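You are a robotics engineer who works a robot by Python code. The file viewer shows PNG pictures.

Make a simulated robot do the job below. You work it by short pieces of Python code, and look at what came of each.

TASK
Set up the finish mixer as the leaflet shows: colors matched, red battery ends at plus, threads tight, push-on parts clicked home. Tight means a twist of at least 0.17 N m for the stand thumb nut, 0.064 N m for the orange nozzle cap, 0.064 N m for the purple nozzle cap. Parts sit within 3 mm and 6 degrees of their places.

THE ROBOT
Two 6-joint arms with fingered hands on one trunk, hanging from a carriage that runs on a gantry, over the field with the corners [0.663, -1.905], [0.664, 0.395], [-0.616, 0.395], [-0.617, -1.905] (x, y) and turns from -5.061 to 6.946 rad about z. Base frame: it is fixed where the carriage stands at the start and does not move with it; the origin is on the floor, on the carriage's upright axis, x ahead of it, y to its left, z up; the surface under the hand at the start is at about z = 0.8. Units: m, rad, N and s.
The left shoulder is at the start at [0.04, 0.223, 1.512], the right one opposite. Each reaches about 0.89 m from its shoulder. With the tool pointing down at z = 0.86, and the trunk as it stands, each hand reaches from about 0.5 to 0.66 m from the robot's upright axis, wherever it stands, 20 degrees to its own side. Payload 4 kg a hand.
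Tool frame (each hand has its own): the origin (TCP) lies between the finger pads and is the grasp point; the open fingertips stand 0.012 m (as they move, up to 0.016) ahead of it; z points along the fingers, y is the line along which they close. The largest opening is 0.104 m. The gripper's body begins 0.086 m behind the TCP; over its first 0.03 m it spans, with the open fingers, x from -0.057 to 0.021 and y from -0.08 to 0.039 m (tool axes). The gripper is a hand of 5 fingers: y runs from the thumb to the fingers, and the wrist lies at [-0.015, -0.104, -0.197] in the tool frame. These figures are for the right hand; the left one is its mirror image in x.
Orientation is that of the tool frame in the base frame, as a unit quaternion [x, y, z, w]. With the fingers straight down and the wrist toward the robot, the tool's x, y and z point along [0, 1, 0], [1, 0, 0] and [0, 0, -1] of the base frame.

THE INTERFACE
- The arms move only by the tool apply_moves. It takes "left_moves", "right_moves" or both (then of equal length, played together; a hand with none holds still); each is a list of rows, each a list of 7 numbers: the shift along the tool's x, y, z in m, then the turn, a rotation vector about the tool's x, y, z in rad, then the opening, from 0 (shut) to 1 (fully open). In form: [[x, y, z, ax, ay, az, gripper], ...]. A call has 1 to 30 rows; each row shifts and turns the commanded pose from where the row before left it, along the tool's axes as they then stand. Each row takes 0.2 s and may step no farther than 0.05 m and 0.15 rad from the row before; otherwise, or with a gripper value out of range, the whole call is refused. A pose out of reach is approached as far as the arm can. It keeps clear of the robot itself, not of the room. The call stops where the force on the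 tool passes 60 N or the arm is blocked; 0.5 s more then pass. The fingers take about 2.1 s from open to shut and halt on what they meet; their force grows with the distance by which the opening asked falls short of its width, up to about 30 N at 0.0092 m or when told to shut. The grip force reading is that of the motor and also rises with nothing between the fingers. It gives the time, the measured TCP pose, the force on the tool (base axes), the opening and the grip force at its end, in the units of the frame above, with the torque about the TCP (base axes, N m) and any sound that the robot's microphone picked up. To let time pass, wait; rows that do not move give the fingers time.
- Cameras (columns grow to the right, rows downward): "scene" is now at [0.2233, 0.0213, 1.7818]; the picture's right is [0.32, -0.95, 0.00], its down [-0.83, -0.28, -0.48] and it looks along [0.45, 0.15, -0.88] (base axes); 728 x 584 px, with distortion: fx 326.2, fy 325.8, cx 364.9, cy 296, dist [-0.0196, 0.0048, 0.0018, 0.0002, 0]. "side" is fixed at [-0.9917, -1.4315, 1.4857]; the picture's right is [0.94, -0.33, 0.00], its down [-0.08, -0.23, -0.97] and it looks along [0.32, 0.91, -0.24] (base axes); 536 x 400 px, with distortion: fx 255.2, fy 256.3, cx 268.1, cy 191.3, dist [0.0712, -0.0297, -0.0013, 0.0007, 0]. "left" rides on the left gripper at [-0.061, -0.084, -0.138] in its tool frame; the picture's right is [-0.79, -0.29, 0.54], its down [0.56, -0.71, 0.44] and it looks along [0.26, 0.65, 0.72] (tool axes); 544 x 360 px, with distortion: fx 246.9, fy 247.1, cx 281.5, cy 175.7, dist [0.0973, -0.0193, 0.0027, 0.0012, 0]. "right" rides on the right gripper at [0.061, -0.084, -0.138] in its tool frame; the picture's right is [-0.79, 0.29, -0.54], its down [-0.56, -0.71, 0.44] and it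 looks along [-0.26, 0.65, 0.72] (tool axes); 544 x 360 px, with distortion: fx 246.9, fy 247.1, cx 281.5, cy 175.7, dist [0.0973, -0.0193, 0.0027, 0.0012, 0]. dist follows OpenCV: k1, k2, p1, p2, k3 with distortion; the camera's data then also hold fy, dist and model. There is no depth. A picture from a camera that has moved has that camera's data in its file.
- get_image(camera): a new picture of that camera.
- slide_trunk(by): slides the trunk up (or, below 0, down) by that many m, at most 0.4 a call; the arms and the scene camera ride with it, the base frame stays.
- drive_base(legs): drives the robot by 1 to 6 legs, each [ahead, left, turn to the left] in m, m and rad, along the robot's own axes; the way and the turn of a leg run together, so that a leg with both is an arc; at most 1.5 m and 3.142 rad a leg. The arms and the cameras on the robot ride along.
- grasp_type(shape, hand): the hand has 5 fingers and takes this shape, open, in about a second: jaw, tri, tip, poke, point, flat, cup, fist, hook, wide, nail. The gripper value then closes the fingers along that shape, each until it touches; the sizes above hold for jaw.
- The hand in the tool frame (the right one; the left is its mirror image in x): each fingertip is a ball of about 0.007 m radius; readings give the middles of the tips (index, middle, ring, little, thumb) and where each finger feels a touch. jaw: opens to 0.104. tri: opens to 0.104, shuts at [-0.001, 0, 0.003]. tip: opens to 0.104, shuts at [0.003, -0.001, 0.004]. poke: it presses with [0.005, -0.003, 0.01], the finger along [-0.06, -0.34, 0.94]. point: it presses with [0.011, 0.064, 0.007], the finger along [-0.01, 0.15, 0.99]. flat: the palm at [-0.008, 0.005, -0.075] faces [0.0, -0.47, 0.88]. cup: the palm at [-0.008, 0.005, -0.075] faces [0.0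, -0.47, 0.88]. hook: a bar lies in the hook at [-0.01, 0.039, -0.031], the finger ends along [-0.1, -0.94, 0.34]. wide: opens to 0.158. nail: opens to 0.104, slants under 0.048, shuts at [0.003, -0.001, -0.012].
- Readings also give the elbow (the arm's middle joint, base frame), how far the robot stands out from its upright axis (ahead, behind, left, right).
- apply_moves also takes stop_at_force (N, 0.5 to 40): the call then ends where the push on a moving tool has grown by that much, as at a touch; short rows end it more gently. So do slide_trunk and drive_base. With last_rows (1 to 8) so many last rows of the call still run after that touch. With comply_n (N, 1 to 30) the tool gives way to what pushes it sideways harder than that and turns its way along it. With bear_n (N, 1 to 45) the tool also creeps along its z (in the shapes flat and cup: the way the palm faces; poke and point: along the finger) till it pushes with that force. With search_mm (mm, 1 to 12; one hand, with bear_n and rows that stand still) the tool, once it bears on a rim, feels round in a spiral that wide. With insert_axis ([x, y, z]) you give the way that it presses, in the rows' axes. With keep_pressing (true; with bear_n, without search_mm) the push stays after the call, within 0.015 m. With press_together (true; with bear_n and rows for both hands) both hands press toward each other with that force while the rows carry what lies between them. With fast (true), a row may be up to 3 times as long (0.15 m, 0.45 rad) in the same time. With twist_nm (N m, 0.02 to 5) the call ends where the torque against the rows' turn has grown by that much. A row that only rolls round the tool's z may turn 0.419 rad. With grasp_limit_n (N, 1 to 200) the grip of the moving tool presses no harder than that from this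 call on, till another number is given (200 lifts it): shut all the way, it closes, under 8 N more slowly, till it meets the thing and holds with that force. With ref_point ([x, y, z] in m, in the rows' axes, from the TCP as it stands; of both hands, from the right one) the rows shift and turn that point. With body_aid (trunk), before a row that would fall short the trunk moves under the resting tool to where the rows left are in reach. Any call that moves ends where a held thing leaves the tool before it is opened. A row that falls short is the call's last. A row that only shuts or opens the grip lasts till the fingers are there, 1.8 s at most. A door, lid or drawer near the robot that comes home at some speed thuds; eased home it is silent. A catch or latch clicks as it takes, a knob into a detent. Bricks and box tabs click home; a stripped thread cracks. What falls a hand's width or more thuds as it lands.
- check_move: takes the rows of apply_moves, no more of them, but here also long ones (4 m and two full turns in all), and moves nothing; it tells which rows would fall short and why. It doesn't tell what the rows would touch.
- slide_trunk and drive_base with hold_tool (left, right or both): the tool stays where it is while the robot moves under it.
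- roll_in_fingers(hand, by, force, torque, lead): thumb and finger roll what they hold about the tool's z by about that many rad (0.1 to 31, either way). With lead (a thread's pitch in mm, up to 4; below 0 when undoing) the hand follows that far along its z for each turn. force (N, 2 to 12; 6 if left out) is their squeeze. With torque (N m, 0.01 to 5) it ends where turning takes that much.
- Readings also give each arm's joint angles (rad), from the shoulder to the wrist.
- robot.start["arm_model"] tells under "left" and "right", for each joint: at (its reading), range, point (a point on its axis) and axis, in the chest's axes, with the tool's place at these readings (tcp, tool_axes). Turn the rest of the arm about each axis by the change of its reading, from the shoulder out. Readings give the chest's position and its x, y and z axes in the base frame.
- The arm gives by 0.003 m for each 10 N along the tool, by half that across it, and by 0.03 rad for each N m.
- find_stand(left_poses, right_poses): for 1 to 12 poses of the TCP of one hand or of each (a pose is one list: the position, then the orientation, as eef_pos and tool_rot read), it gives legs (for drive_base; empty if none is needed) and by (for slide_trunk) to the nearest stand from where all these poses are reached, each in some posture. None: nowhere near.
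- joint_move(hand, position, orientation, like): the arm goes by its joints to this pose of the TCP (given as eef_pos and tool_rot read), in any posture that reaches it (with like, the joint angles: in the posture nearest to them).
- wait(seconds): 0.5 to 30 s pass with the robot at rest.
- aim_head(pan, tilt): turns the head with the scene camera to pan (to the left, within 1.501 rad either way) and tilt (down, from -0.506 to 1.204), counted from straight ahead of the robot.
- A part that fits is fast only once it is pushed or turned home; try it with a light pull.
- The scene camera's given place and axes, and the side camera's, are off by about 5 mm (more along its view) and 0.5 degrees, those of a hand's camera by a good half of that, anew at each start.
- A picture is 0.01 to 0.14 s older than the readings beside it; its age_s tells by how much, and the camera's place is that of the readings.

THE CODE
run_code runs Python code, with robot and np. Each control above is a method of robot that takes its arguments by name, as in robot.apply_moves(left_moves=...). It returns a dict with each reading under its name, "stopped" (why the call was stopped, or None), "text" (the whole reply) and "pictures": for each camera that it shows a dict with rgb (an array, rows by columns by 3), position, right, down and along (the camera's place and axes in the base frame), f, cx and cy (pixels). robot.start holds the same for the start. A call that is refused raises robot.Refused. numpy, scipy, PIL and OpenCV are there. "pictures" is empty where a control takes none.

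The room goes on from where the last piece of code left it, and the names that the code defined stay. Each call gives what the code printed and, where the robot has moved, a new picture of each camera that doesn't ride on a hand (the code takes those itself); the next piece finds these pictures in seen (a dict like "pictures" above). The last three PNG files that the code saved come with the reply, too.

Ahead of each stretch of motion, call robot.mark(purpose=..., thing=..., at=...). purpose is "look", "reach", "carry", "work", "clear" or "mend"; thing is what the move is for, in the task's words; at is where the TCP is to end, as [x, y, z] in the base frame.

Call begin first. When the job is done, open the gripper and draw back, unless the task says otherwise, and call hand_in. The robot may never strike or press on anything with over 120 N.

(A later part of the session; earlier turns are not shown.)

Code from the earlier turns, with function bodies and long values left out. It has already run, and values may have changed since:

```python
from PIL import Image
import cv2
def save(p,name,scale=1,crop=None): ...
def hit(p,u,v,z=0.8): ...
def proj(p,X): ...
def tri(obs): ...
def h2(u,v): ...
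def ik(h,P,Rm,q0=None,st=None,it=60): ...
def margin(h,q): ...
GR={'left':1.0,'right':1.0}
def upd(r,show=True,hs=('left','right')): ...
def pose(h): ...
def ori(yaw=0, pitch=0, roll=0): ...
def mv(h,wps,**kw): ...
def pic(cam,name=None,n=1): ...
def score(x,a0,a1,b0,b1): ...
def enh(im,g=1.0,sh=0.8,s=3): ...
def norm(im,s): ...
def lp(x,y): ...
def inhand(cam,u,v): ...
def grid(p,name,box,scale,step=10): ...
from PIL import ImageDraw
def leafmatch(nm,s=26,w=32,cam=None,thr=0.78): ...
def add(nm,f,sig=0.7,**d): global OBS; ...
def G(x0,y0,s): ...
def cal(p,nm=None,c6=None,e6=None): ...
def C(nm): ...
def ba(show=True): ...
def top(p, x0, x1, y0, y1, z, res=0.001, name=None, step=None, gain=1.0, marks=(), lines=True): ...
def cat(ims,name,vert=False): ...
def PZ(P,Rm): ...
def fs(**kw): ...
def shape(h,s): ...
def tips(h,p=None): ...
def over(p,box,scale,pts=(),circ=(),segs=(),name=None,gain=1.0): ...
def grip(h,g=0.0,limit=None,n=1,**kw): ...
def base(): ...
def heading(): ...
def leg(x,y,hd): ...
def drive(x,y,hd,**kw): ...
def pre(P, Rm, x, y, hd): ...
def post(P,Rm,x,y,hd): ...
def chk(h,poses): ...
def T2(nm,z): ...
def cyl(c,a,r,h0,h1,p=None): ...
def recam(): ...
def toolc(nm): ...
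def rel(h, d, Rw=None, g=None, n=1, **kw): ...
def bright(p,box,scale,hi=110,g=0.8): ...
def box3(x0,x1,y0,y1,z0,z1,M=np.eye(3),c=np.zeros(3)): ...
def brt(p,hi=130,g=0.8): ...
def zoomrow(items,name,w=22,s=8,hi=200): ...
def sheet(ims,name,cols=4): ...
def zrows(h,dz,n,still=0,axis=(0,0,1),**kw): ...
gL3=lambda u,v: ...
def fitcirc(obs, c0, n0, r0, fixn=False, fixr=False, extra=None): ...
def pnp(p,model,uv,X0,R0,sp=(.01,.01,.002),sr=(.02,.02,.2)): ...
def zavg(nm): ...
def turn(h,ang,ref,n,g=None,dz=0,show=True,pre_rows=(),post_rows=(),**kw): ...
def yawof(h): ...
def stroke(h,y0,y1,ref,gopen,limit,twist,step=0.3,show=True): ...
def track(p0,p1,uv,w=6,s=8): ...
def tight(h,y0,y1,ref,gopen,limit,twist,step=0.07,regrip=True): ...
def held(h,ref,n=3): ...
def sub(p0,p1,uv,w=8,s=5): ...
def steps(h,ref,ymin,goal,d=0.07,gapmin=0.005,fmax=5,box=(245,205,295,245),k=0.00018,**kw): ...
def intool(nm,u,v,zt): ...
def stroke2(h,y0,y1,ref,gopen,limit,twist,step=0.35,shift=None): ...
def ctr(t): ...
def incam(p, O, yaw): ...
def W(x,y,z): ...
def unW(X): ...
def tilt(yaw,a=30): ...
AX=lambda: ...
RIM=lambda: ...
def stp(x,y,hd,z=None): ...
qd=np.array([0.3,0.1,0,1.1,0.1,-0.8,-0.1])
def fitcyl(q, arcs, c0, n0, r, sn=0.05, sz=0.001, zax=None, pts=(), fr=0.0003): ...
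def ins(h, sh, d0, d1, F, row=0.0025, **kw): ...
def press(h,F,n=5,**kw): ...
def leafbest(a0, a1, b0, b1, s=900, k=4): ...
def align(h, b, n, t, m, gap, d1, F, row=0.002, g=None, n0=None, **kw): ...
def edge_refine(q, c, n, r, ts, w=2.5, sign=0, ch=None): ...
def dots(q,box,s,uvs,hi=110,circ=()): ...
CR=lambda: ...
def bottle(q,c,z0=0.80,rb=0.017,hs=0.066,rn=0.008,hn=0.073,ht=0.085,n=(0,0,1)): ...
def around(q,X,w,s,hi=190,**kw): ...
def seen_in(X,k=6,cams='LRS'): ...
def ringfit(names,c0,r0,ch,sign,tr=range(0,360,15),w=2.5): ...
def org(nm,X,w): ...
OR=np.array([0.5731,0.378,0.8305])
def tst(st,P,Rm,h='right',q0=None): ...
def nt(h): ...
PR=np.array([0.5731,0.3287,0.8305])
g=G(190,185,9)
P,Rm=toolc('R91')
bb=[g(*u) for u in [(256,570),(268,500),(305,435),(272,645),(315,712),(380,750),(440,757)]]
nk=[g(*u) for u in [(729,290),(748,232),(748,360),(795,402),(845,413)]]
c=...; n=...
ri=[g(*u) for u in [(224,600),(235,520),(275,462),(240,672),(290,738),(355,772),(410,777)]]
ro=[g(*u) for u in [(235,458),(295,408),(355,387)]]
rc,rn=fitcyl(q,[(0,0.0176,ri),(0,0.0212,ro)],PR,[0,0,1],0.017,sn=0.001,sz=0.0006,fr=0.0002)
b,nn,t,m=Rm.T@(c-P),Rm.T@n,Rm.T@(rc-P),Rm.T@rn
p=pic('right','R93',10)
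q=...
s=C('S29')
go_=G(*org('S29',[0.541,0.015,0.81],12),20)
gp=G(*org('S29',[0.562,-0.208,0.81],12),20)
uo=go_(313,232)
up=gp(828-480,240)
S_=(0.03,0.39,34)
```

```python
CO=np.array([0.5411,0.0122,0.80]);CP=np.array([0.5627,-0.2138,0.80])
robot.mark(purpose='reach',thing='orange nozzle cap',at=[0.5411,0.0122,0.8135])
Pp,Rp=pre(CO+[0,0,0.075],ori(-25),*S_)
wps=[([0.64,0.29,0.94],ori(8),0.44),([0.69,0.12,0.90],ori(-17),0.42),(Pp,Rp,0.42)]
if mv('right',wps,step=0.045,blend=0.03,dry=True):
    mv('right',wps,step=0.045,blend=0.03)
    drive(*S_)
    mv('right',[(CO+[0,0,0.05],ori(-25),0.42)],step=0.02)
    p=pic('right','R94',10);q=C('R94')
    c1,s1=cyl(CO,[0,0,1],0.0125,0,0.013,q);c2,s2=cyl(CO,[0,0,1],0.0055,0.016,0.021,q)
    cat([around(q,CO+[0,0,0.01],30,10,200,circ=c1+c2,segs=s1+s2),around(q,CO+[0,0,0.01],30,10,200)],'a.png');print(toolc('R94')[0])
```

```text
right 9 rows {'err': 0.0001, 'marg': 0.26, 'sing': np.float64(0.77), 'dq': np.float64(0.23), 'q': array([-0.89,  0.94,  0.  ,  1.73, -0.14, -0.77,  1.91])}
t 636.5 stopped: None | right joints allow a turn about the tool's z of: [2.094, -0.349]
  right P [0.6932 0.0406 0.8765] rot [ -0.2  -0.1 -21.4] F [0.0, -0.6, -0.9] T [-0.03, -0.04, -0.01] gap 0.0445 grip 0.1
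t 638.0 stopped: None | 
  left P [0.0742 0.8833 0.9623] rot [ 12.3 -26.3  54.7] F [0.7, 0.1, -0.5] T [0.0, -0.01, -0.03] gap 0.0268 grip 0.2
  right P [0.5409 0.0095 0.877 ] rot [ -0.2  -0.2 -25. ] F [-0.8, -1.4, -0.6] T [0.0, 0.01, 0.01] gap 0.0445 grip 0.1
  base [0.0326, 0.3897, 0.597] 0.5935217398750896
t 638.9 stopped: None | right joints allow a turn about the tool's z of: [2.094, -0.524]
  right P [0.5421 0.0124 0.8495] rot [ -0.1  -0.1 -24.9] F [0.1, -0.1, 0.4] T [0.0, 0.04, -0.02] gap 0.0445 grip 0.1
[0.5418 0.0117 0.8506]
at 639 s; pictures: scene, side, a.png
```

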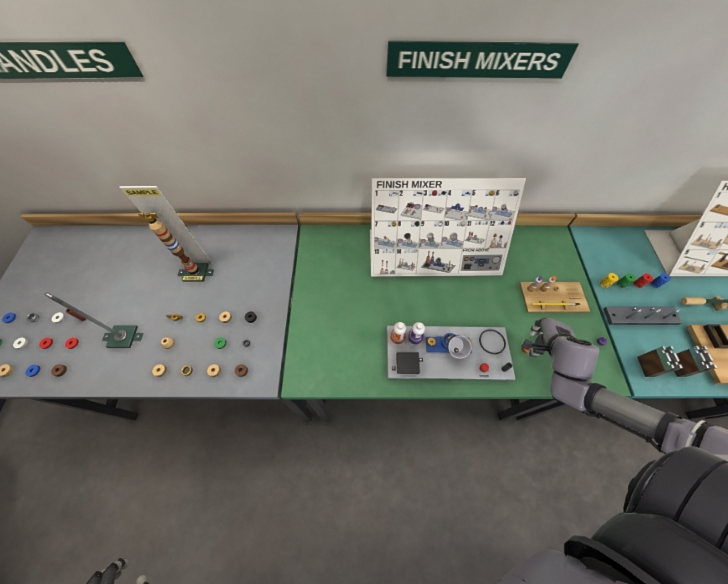

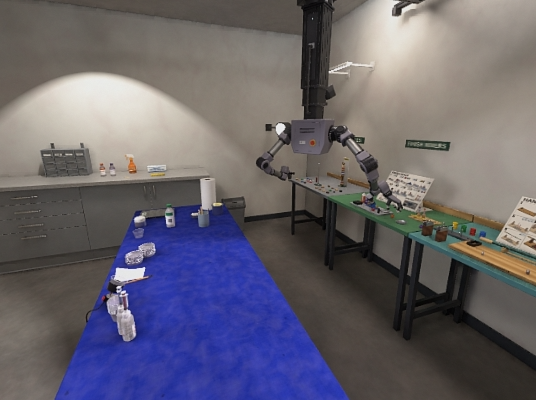

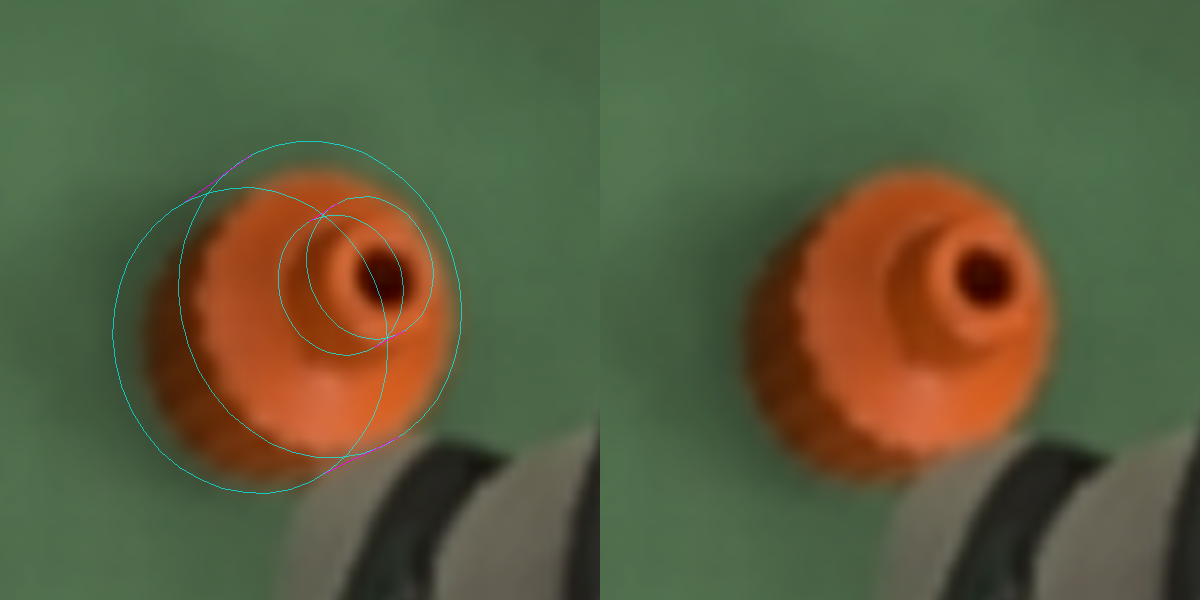

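```python
g=G(*org('R94',CO+[0,0,0.01],30),10);q,P,Rm=zavg('R94')
ct=[g(u-600,v) for u,v in [(797,300),(812,235),(855,187),(915,168),(985,190),(1035,250),(1055,320),(1040,385),(990,440),(925,455),(860,432),(815,375)]]
cb=[g(u-600,v) for u,v in [(745,345),(760,280),(758,410),(800,462),(860,484)]]
nz=[g(u-600,v) for u,v in [(928,275),(945,228),(985,212),(945,322),(990,342)]]
for H in(0.010,0.011,0.012,0.013):
    c,n=fitcyl(q,[(H,None,ct),(0,None,cb)],CO,[0,0,1],0.0115,sn=0.001,sz=0.0002,fr=0.001)
c,n=fitcyl(q,[(0.011,None,ct),(0,None,cb)],CO,[0,0,1],0.0115,sn=0.001,sz=0.0002,fr=0.001)
o=org('R94',CO+[0,0,0.01],30)
print([((proj(q,c+[0,0,h])-o)*10).round() for h in(0.020,0.021,0.022,0.023)],'hole seen at (386,277)',P,c)
c1,s1=cyl(c,[0,0,1],0.0115,0,0.011,q);c2,s2=cyl(c,[0,0,1],0.005,0.014,0.022,q)
around(q,CO+[0,0,0.01],30,16,200,circ=c1+c2+[(c+[0,0,0.022],0.0024,[0,0,1])],segs=s1+s2).save('a.png')
```

```text
cyl c [0.5407 0.0106 0.8   ] n [ 0. -0.  1.] dr -0.0000 rms 0.22
cyl c [0.5405 0.011  0.8   ] n [-0.      0.0001  1.    ] dr -0.0001 rms 0.18
cyl c [0.5402 0.0114 0.8   ] n [-0.0001  0.0002  1.    ] dr -0.0003 rms 0.31
cyl c [0.54   0.0118 0.8   ] n [-0.0001  0.0003  1.    ] dr -0.0004 rms 0.48
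cyl c [0.5405 0.011  0.8   ] n [-0.      0.0001  1.    ] dr -0.0001 rms 0.18
[array([382., 278.]), array([388., 275.]), array([394., 271.]), array([400., 268.])] hole seen at (386,277) [0.5418 0.0117 0.85  ] [0.5405 0.011  0.8   ]
at 639 s; pictures: a.png
```

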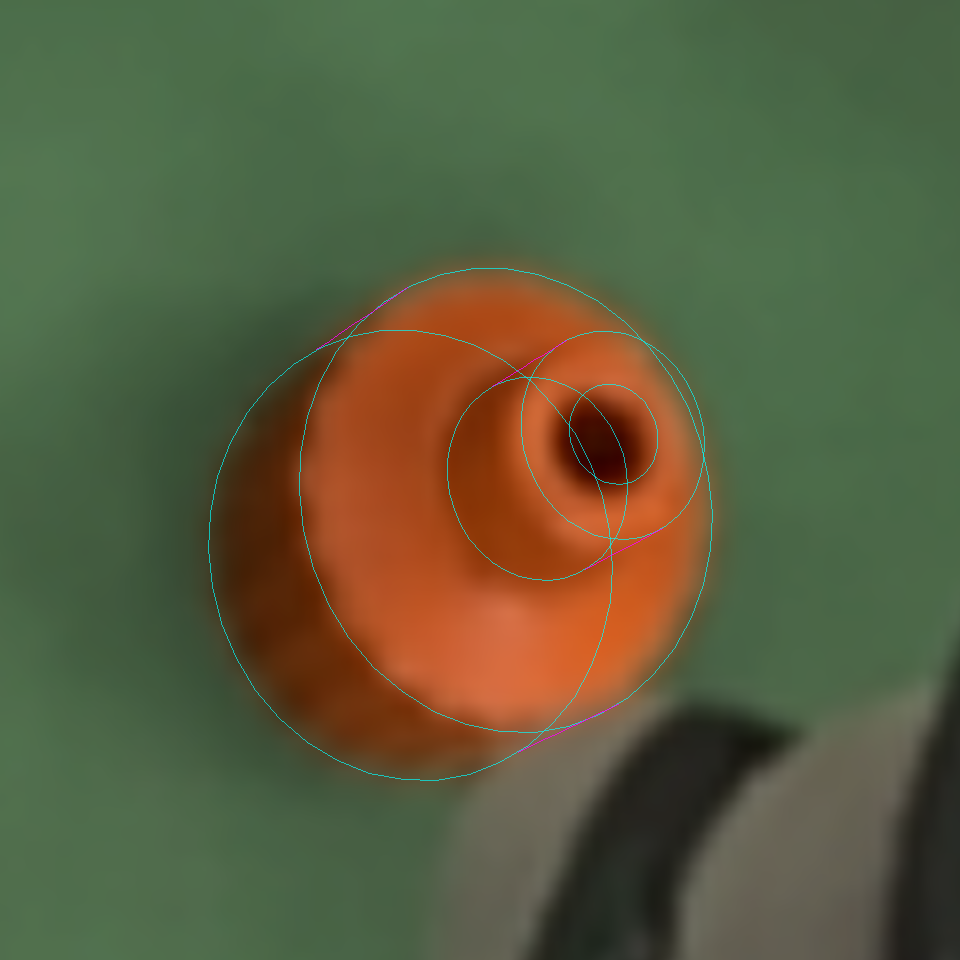

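```python
d=Rm.T@(c+[0,0,0.0125]-P)-[-0.0012,-0.0003,0];print(d)
rows=[[d[0]*.7,d[1]*.7,0.015,0,0,0,0.38],[d[0]*.3,d[1]*.3,d[2]-0.015-0.007,0,0,0,0.34]]
upd(robot.apply_moves(right_moves=[[float(x) for x in r] for r in rows]),hs=('right',));GR['right']=0.34
zrows('right',0.009,4,stop_at_force=2.5)
grip('right',0,limit=12,n=3)
p=pic('right','R95',10);q=C('R95')
c1,s1=cyl(c,[0,0,1],0.0115,0,0.011,q);c2,s2=cyl(c,[0,0,1],0.005,0.014,0.0208,q)
cat([over(brt(q,170),(240,190,305,255),9,circ=c1+c2,segs=s1+s2),bright(q,(240,190,305,255),9,170)],'a.png');print(toolc('R95')[0])
```

```text
[ 0.     -0.0007  0.0375]
t 640.4 stopped: None | right joints allow a turn about the tool's z of: [2.269, -0.698]
  right P [0.5411 0.0121 0.8194] rot [ -0.2  -0.2 -24.9] F [1.0, -0.4, 0.3] T [0.0, 0.01, -0.01] gap 0.0347 grip 0.0
t 642.0 stopped: stopped in row 4 (right hand): the force on the tool changed by as much as was asked; the commanded pose now lies on the row's line, as far along as the tool got | right joints allow a turn about the tool's z of: [2.269, -0.524] | stopped in row 4 (right hand): the force on the tool changed by as much as was asked; the commanded pose now lies on the row's line, as far along as the tool got
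  right P [0.5421 0.0115 0.8119] rot [ -0.2   0.  -24.9] F [0.2, 0.1, 0.8] T [0.03, 0.02, 0.0] gap 0.0349 grip 0.1
    right_touch: [-, -, -, -, [0.0039, -0.03, 0.012]]
t 644.4 stopped: None | right joints allow a turn about the tool's z of: [2.269, -0.524]
  right P [0.5409 0.0132 0.8131] rot [ -0.2  -0.2 -24.9] F [0.8, -0.6, 3.1] T [0.0, 0.02, 0.01] gap 0.013 grip 12.2
    right_mean force: [-0.06, 0.06, 1.29]
    right_touch: [[0.005, 0.0093, 0.0035], [-0.0077, 0.0102, 0.0039], -, -, [-0.0017, -0.011, 0.0048]]
   tips [[0.007, 0.0145, 0.0047], [-0.0104, 0.0126, 0.0036]] [-0.0002, -0.0152, 0.0037]
[0.5421 0.0127 0.8129]
at 644 s; pictures: scene, side, a.png
```

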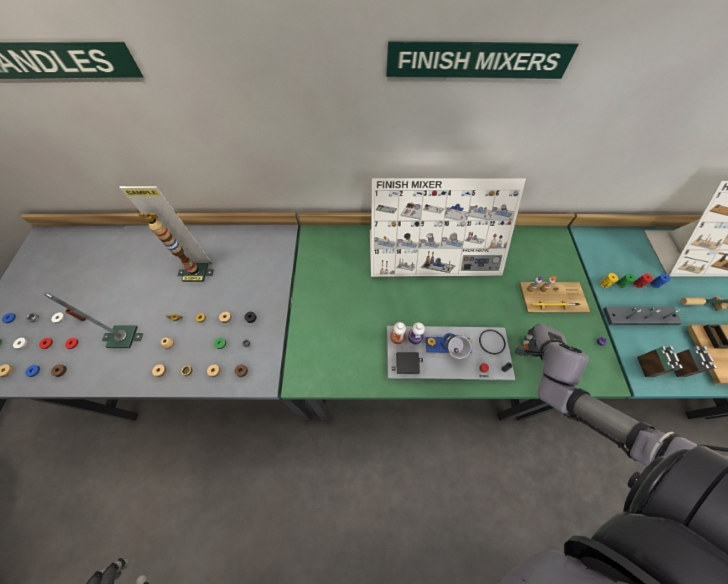

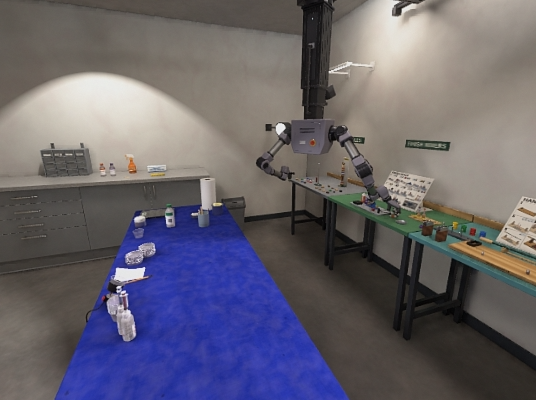

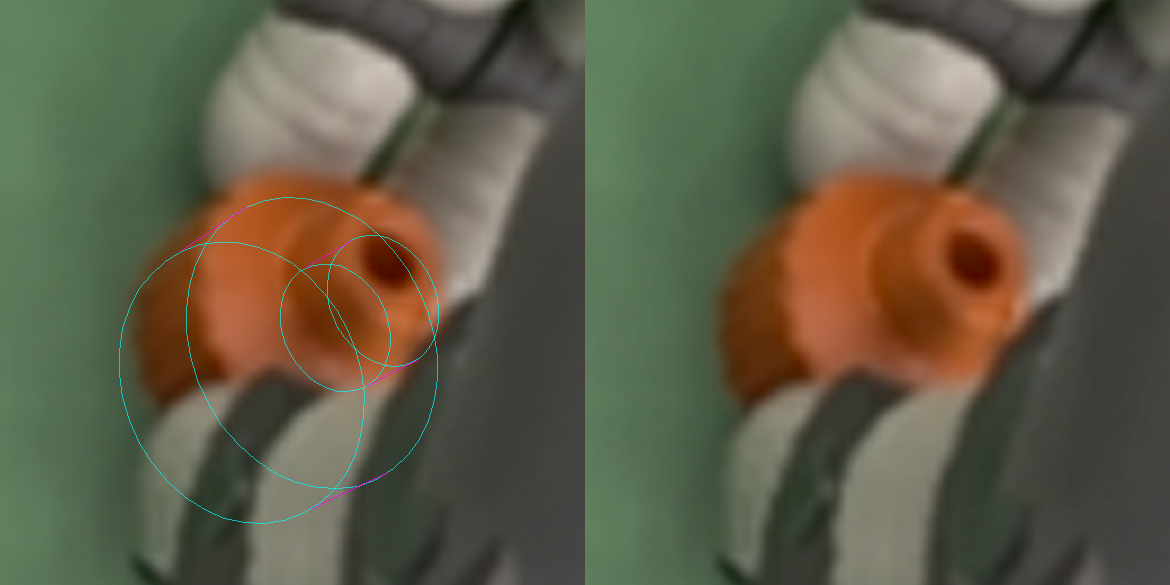

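```python
q=C('R93');NA=hit(q,*h2(415,384),0.90);NB=hit(q,*h2(494,480),0.90);print(NA,NB)
NA=np.array([0.5742,0.3789,0.90]);NB=np.array([0.5735,0.3285,0.90])
robot.mark(purpose='carry',thing='orange nozzle cap',at=[float(NA[0]),float(NA[1]),0.906])
P,Rm=pose('right')
wps=[(P+[0,0,0.02],Rm,0),([0.60,0.09,0.90],ori(0),0),([0.635,0.29,0.94],ori(65),0),(NA+[0.005,-0.003,0.043],ori(105),0),(NA+[0,0,0.026]+ori(110)@[0.0012,0,0],ori(110),0)]
if mv('right',wps,step=0.04,astep=0.14,blend=0.025,dry=True):
    mv('right',wps,step=0.04,astep=0.14,blend=0.025)
    p=pic('right','R96',12);s=pic('scene','S30',8);q=C('R96');P,Rm=toolc('R96')
    kw=bottle(q,NA,0.8145,rb=0.017,hn=0.075,ht=0.0855,rn=0.0073)
    over(brt(q,170),(215,190,305,280),12,name='a.png',**kw);bright(q,(215,190,305,280),12,170).save('b.png');print(P)
```

```text
[0.5727 0.3776 0.9   ] [0.571  0.3284 0.9   ]
right 19 rows {'err': 0.0001, 'marg': 0.42, 'sing': np.float64(0.6), 'dq': np.float64(0.24), 'q': array([ 0.15,  0.43,  0.  ,  1.66,  1.05, -1.59, -1.21])}
t 648.8 stopped: None | right joints allow a turn about the tool's z of: [3.491, -0.524]
  right P [0.574  0.3773 0.9242] rot [  0.4   0.  110.1] F [0.9, 1.3, -0.3] T [0.02, 0.0, 0.03] gap 0.013 grip 12.0
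    right_touch: [[0.0046, 0.0106, 0.0037], [-0.0068, 0.0087, 0.0041], -, -, [-0.0006, -0.0099, 0.003]]
[0.5735 0.3784 0.9253]
at 649 s; pictures: scene, side, a.png, b.png
```

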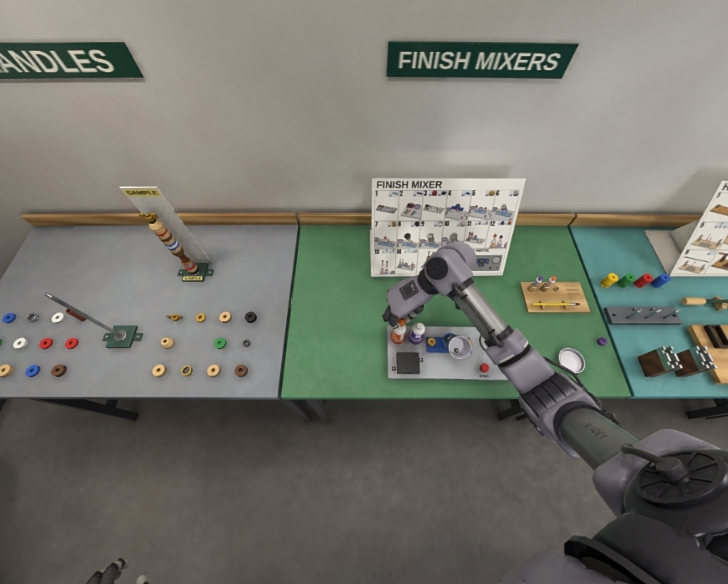

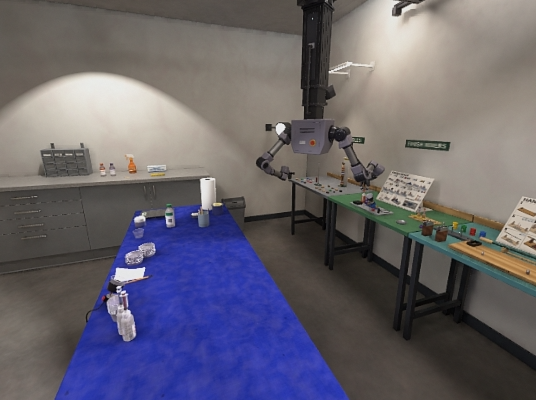

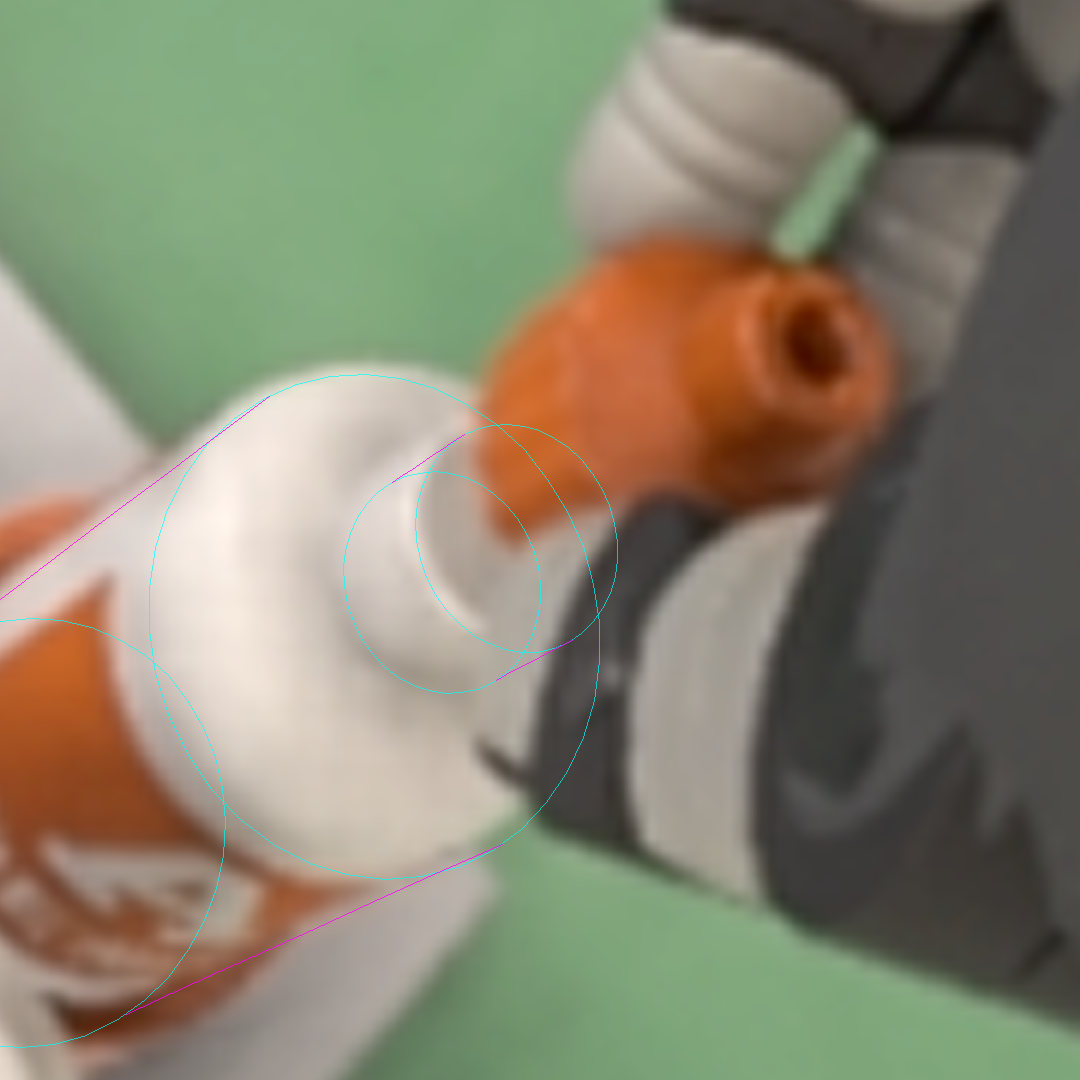

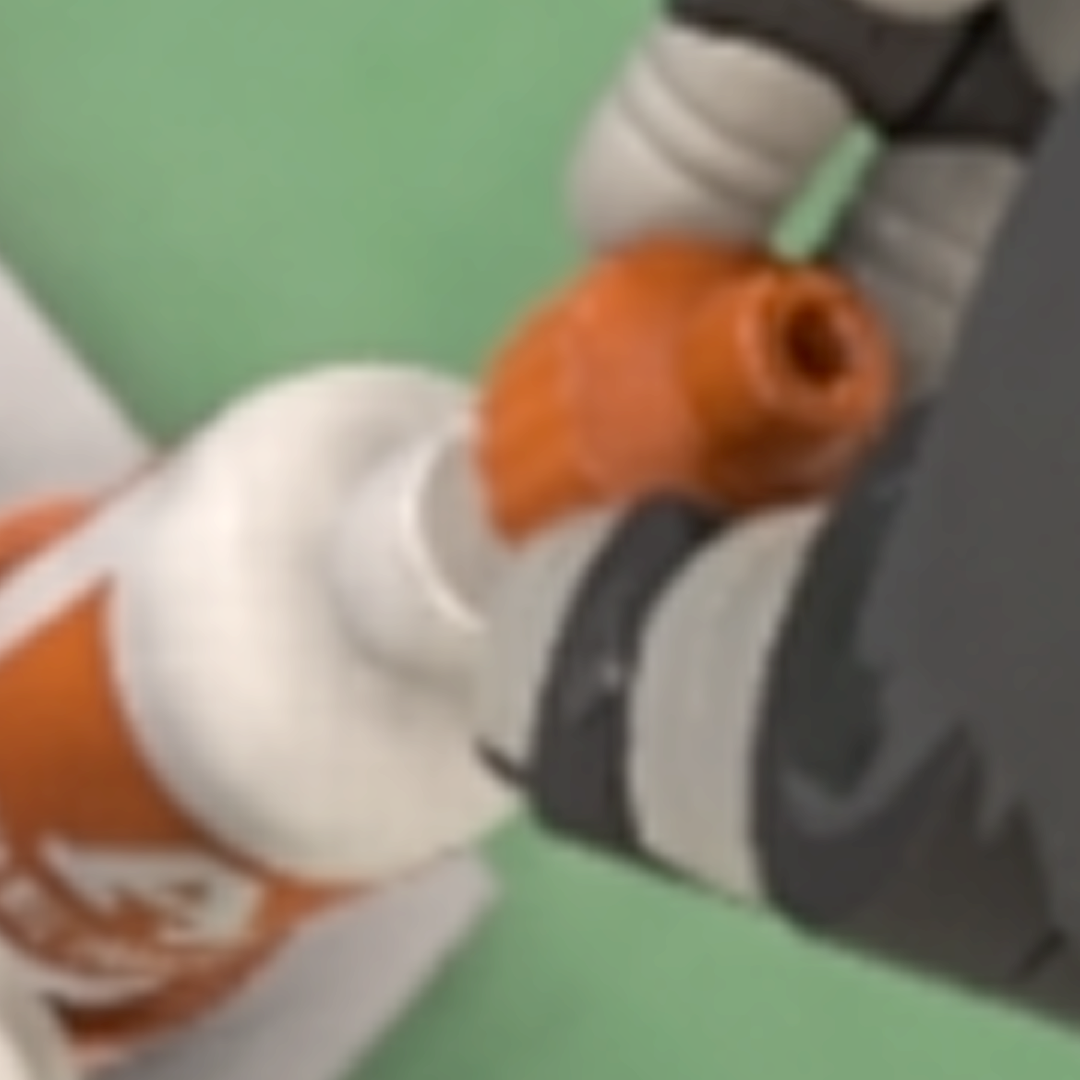

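```python
g=G(215,190,12);q,P,Rm=zavg('R96')
ct=[g(*u) for u in [(562,350),(580,290),(620,252),(680,236),(740,244),(575,440),(600,495)]]
cb=[g(*u) for u in [(474,440),(484,380),(512,335),(487,510),(505,542)]]
nz=[g(*u) for u in [(738,335),(755,290),(800,268),(860,295),(893,360),(880,410),(835,432),(770,405)]]
for z in(0.0105,0.012):
    c,n=fitcyl(q,[(0.011,0.0114,ct),(0,0.0114,cb),(0.0208,0.005,nz)],P+Rm@[-0.0012,0,z],-Rm[:,2],0.0114,sn=0.15,sz=0.0003,fr=0.0001,pts=[(0.0208,g(815,343))])
    b,nn=Rm.T@(c-P),Rm.T@n;print('cap',b.round(4),nn.round(3))
nt_=[g(*u) for u in [(402,520),(415,462),(450,425),(418,580),(460,625)]]
nb=[g(*u) for u in [(330,560),(345,500),(350,635),(400,672),(460,685)]]
c2,n2=fitcyl(q,[(0,0.0075,nt_),(-0.0105,0.0075,nb)],NA,[0,0,1],0.0075,sn=0.001,sz=0.0005,fr=0.0005)
t,m=Rm.T@(c2-P),Rm.T@n2;print('neck',t.round(4),m.round(3))
k1,s1=cyl(c,n,0.0114,0,0.011,q);k2,s2=cyl(c,n,0.005,0.014,0.0208,q);k3,s3=cyl(c2,n2,0.0076,-0.0105,0,q)
over(brt(q,170),(230,200,300,260),15,name='a.png',circ=k1+k2+k3+[(c+n*0.0208,0.0024,n)],segs=s1+s2+s3)
```

```text
cyl c [0.5749 0.3793 0.9141] n [-0.0547  0.0116  0.9984] dr -0.0001 rms 0.35
cap [-0.0016  0.0003  0.0107] [ 0.048  0.034 -0.998]
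cyl c [0.575  0.3802 0.9126] n [-0.0491  0.0192  0.9986] dr -0.0001 rms 0.31
cap [-0.0021  0.0011  0.0121] [ 0.041  0.039 -0.998]
cyl c [0.5731 0.3784 0.9   ] n [ 0. -0.  1.] dr -0.0001 rms 0.15
neck [0.0003 0.0001 0.0247] [ 0.001  0.005 -1.   ]
at 649 s; pictures: a.png
```

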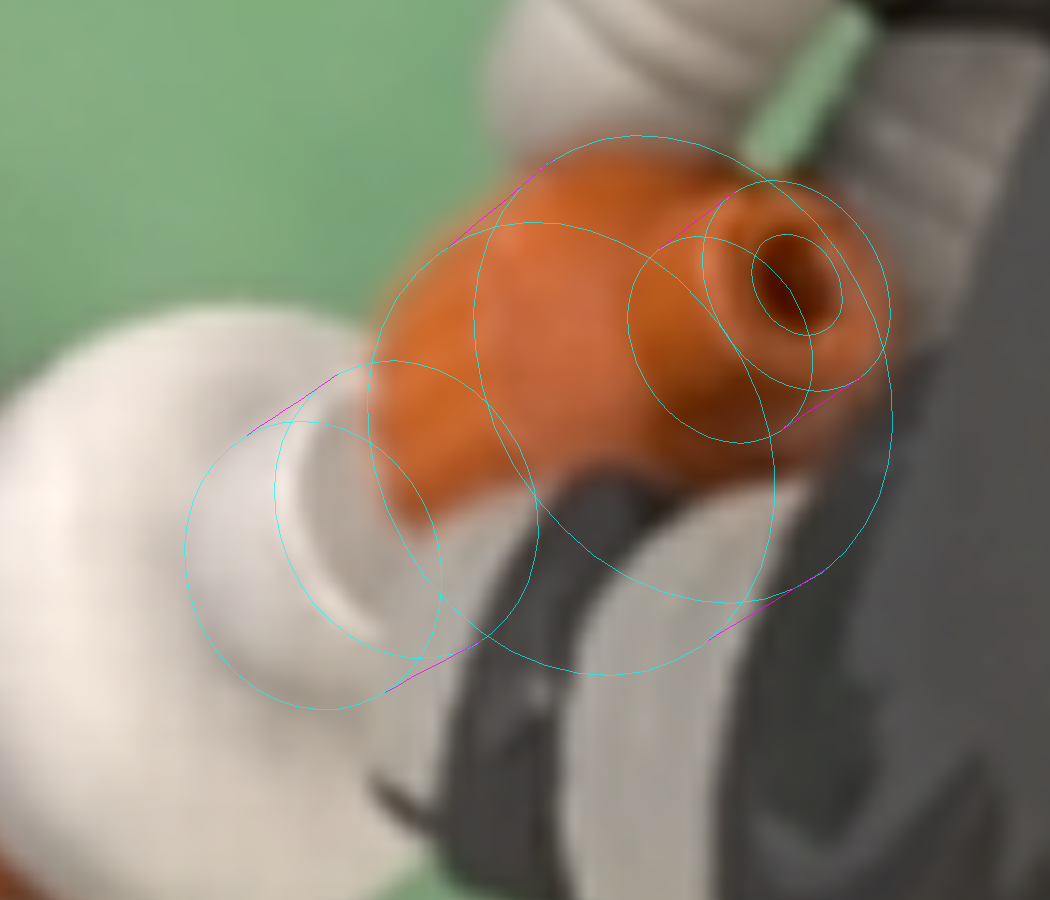

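```python
NA=np.array([0.5733,0.3782,0.90])
bC=np.array([-0.0018,0.0007,0.0115]);nC=np.array([0.042,0.034,-1]);nC/=np.linalg.norm(nC)
align('right',bC,nC,[0.0002,0.0002,0.0247],[0.001,0.004,-1],0.004,0.016,2.5)
p=pic('right','R97',10);bright(p,(215,190,305,280),11,170).save('a.png');print(toolc('R97')[0])
```

```text
t 651.2 stopped: stopped in row 10 (right hand): the force on the tool changed by as much as was asked; the commanded pose now lies on the row's line, as far along as the tool got | right joints allow a turn about the tool's z of: [3.491, -0.698] | stopped in row 10 (right hand): the force on the tool changed by as much as was asked; the commanded pose now lies on the row's line, as far along as the tool got
  right P [0.5732 0.3768 0.9077] rot [  3.7   0.9 110. ] F [-0.5, 1.1, 0.5] T [-0.01, -0.04, -0.01] gap 0.0135 grip 12.1
    right_touch: [[0.0049, 0.0096, 0.0044], [-0.0066, 0.0103, 0.0047], -, -, [-0.0012, -0.0106, 0.0036]]
   part point past target: 0.0033, aside [-0.0007  0.0006  0.    ] F tool [ 0.1  1.2 -0.4]
[0.5745 0.3759 0.9079]
at 651 s; pictures: scene, side, a.png
```

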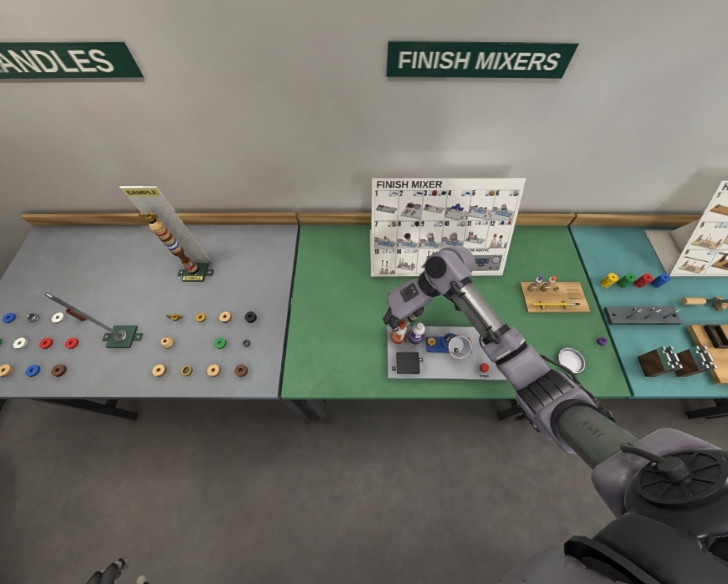

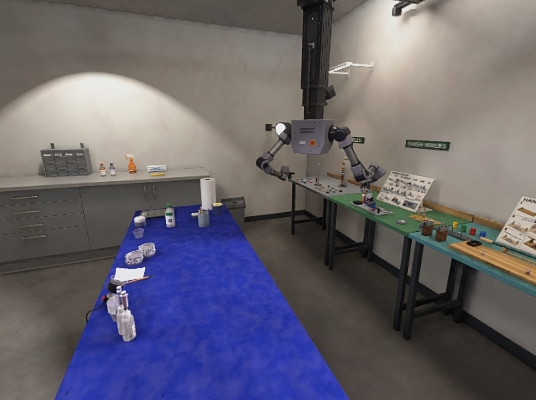

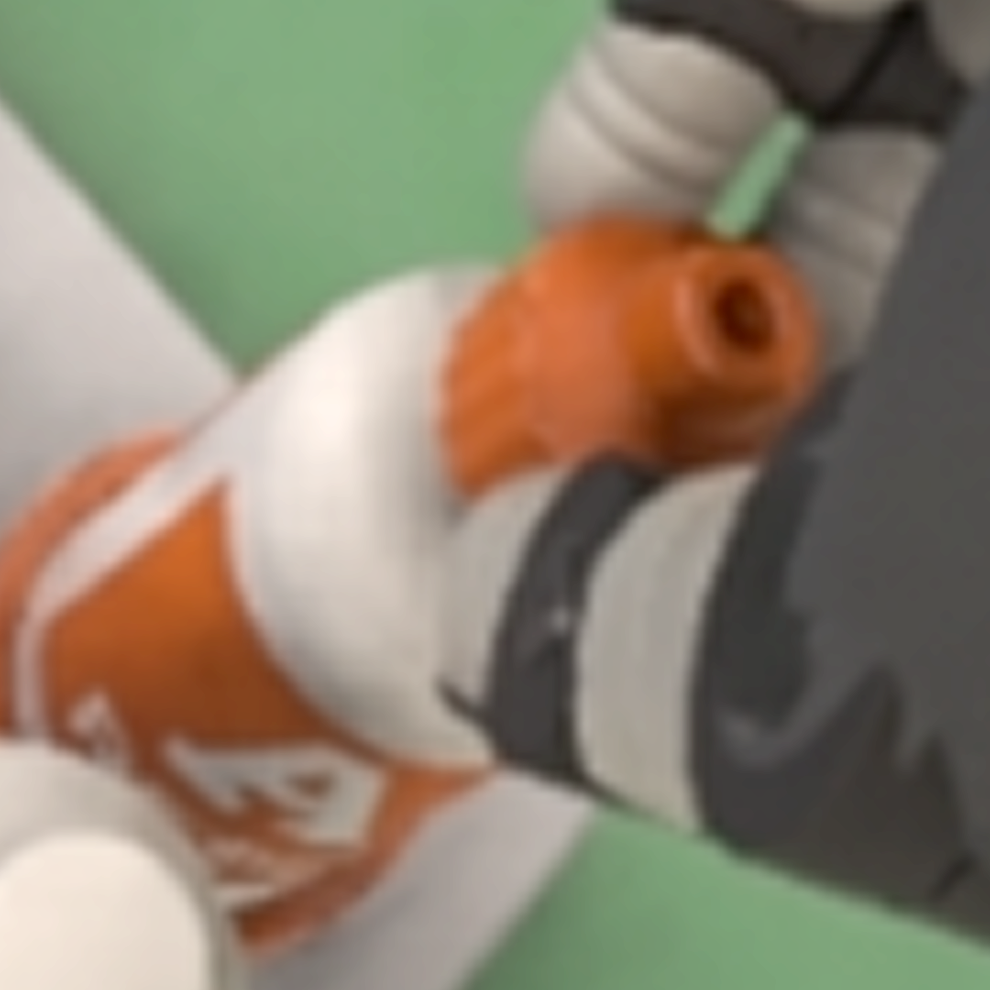

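```python
robot.mark(purpose='work',thing='orange nozzle cap',at=[float(NA[0]),float(NA[1]),0.904])
def vturn(h,deg,ref,step=0.14,dz=0,**kw):
    Rm=pose(h)[1];w=Rm.T@np.array([0,0,-1.]);n=int(np.ceil(np.radians(abs(deg))/step));a=np.radians(deg)/n
    r=upd(robot.apply_moves(**{h+'_moves':[[*map(float,w*dz/n),*map(float,w*a),GR[h]]]*n},ref_point=[float(x) for x in ref],**kw),hs=(h,))
    P,Rm=pose(h);print('   yaw %.1f'%yawof(h),'ref at',(P+Rm@np.array(ref)).round(4));return r
def unwrap(nm,ax,z0=0.832,z1=0.878,r=0.017,hi=200):
    # bottle wall unrolled: azimuth -180..180 (base frame), 3 px per degree
    q=C(nm);az=np.radians(np.arange(-180,180,1/3.));zz=np.linspace(z1,z0,150)
    X=np.stack([np.tile(ax[0]+r*np.cos(az),len(zz)),np.tile(ax[1]+r*np.sin(az),len(zz)),np.repeat(zz,len(az))],1)
    uv=proj(q,X).astype(np.float32).reshape(len(zz),len(az),2);im=cv2.remap(brt(q,hi)['rgb'],uv[...,0],uv[...,1],cv2.INTER_CUBIC)
    v=np.array(q['position'])[:2]-np.array(ax[:2]);vis=(np.cos(az)*v[0]+np.sin(az)*v[1])>r*1.6;im[:,~vis]=0
    im=Image.fromarray(im);d=ImageDraw.Draw(im)
    for a in range(-180,180,30): d.line([((a+180)*3,0),((a+180)*3,8)],fill=(0,255,255));d.text(((a+180)*3+2,0),str(a),fill=(0,255,255))
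    d.text((2,135),nm,fill=(255,255,0));return im
vturn('right',80,bC,bear_n=4,twist_nm=0.08)
p=pic('right','R98',8);bright(p,(205,190,305,290),9,170).save('a.png')
cat([unwrap(n,NA) for n in('R93','R97','R98')],'b.png',True);print(toolc('R98')[0])
```

```text
t 653.7 stopped: None | right joints allow a turn about the tool's z of: [2.269, -2.094]
  right P [0.5726 0.379  0.9044] rot [ 2.9 -1.6 29.8] F [-0.3, 0.8, 3.4] T [-0.01, 0.01, 0.03] gap 0.0135 grip 11.9
    right_touch: [[0.0048, 0.0093, 0.0036], [-0.0068, 0.0087, 0.0046], -, -, [-0.001, -0.01, 0.003]]
   yaw 29.8 ref at [0.5743 0.3784 0.8929]
[0.5725 0.3781 0.9066]
at 654 s; pictures: scene, side, a.png, b.png
```

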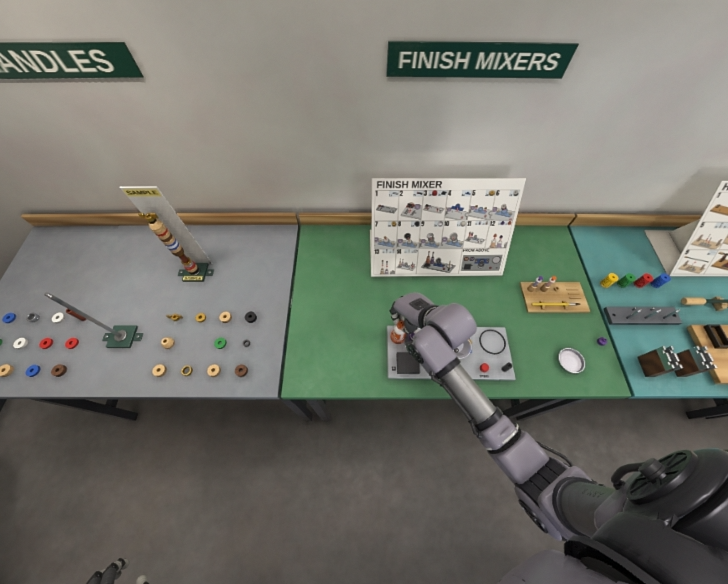

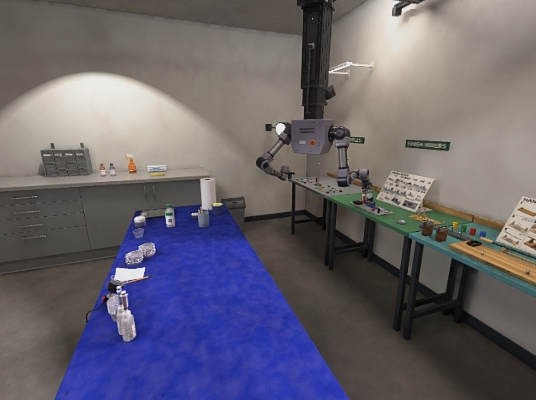

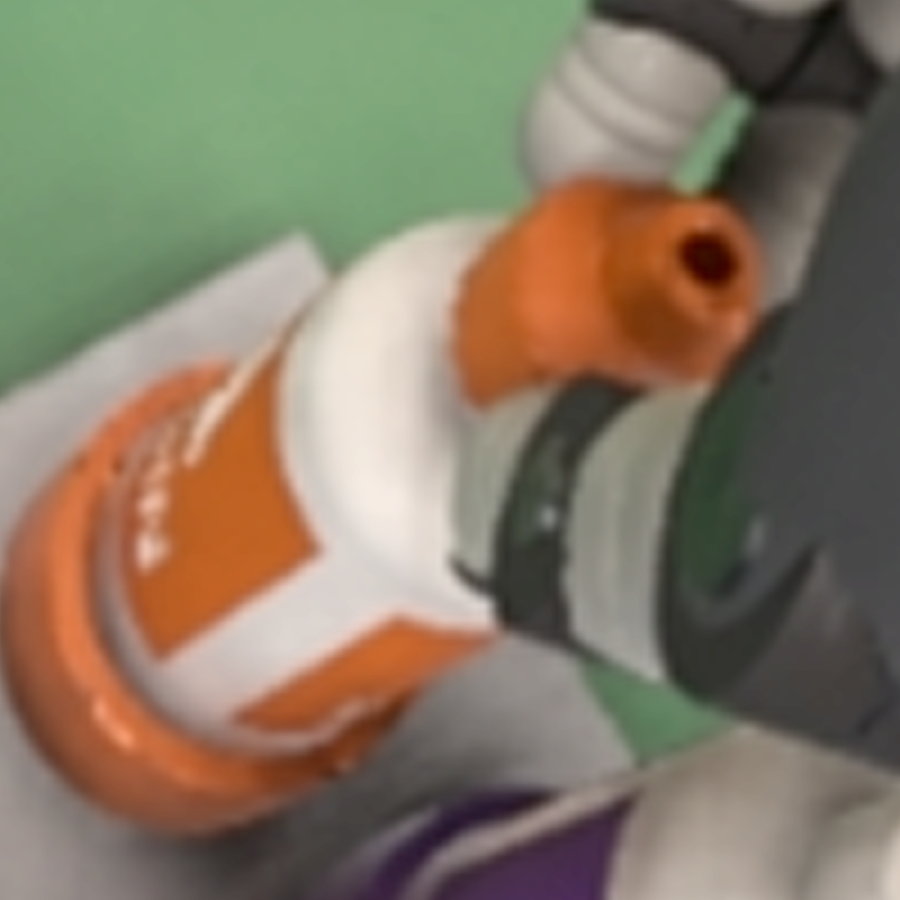

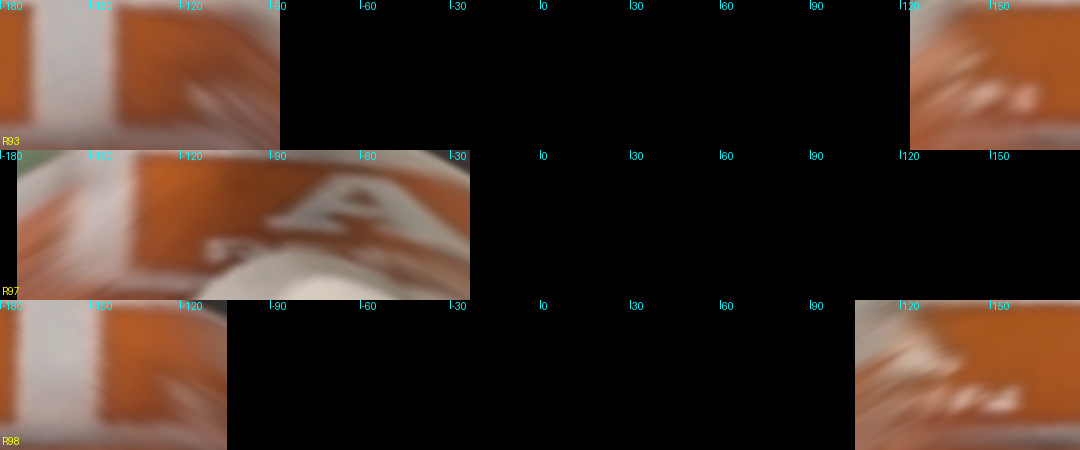

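```python
vturn('right',90,bC,bear_n=4,twist_nm=0.08)
p=pic('right','R99',8);bright(p,(205,190,305,290),9,170).save('a.png')
cat([unwrap(n,NA) for n in('R98','R99')],'b.png',True);print(toolc('R99')[0])
```

```text
t 656.6 stopped: None | right joints allow a turn about the tool's z of: [0.698, -3.665]
  right P [0.5739 0.378  0.9053] rot [  0.8  -3.2 -60.3] F [-0.9, -0.1, 2.9] T [0.02, 0.06, 0.04] gap 0.0125 grip 11.6
    right_touch: [[0.0051, 0.0102, 0.0031], [-0.0075, 0.0084, 0.0047], -, -, [0.0005, -0.0099, 0.0027]]
   yaw -60.4 ref at [0.5733 0.3763 0.8938]
[0.5745 0.3781 0.905 ]
at 657 s; pictures: scene, side, a.png, b.png
```

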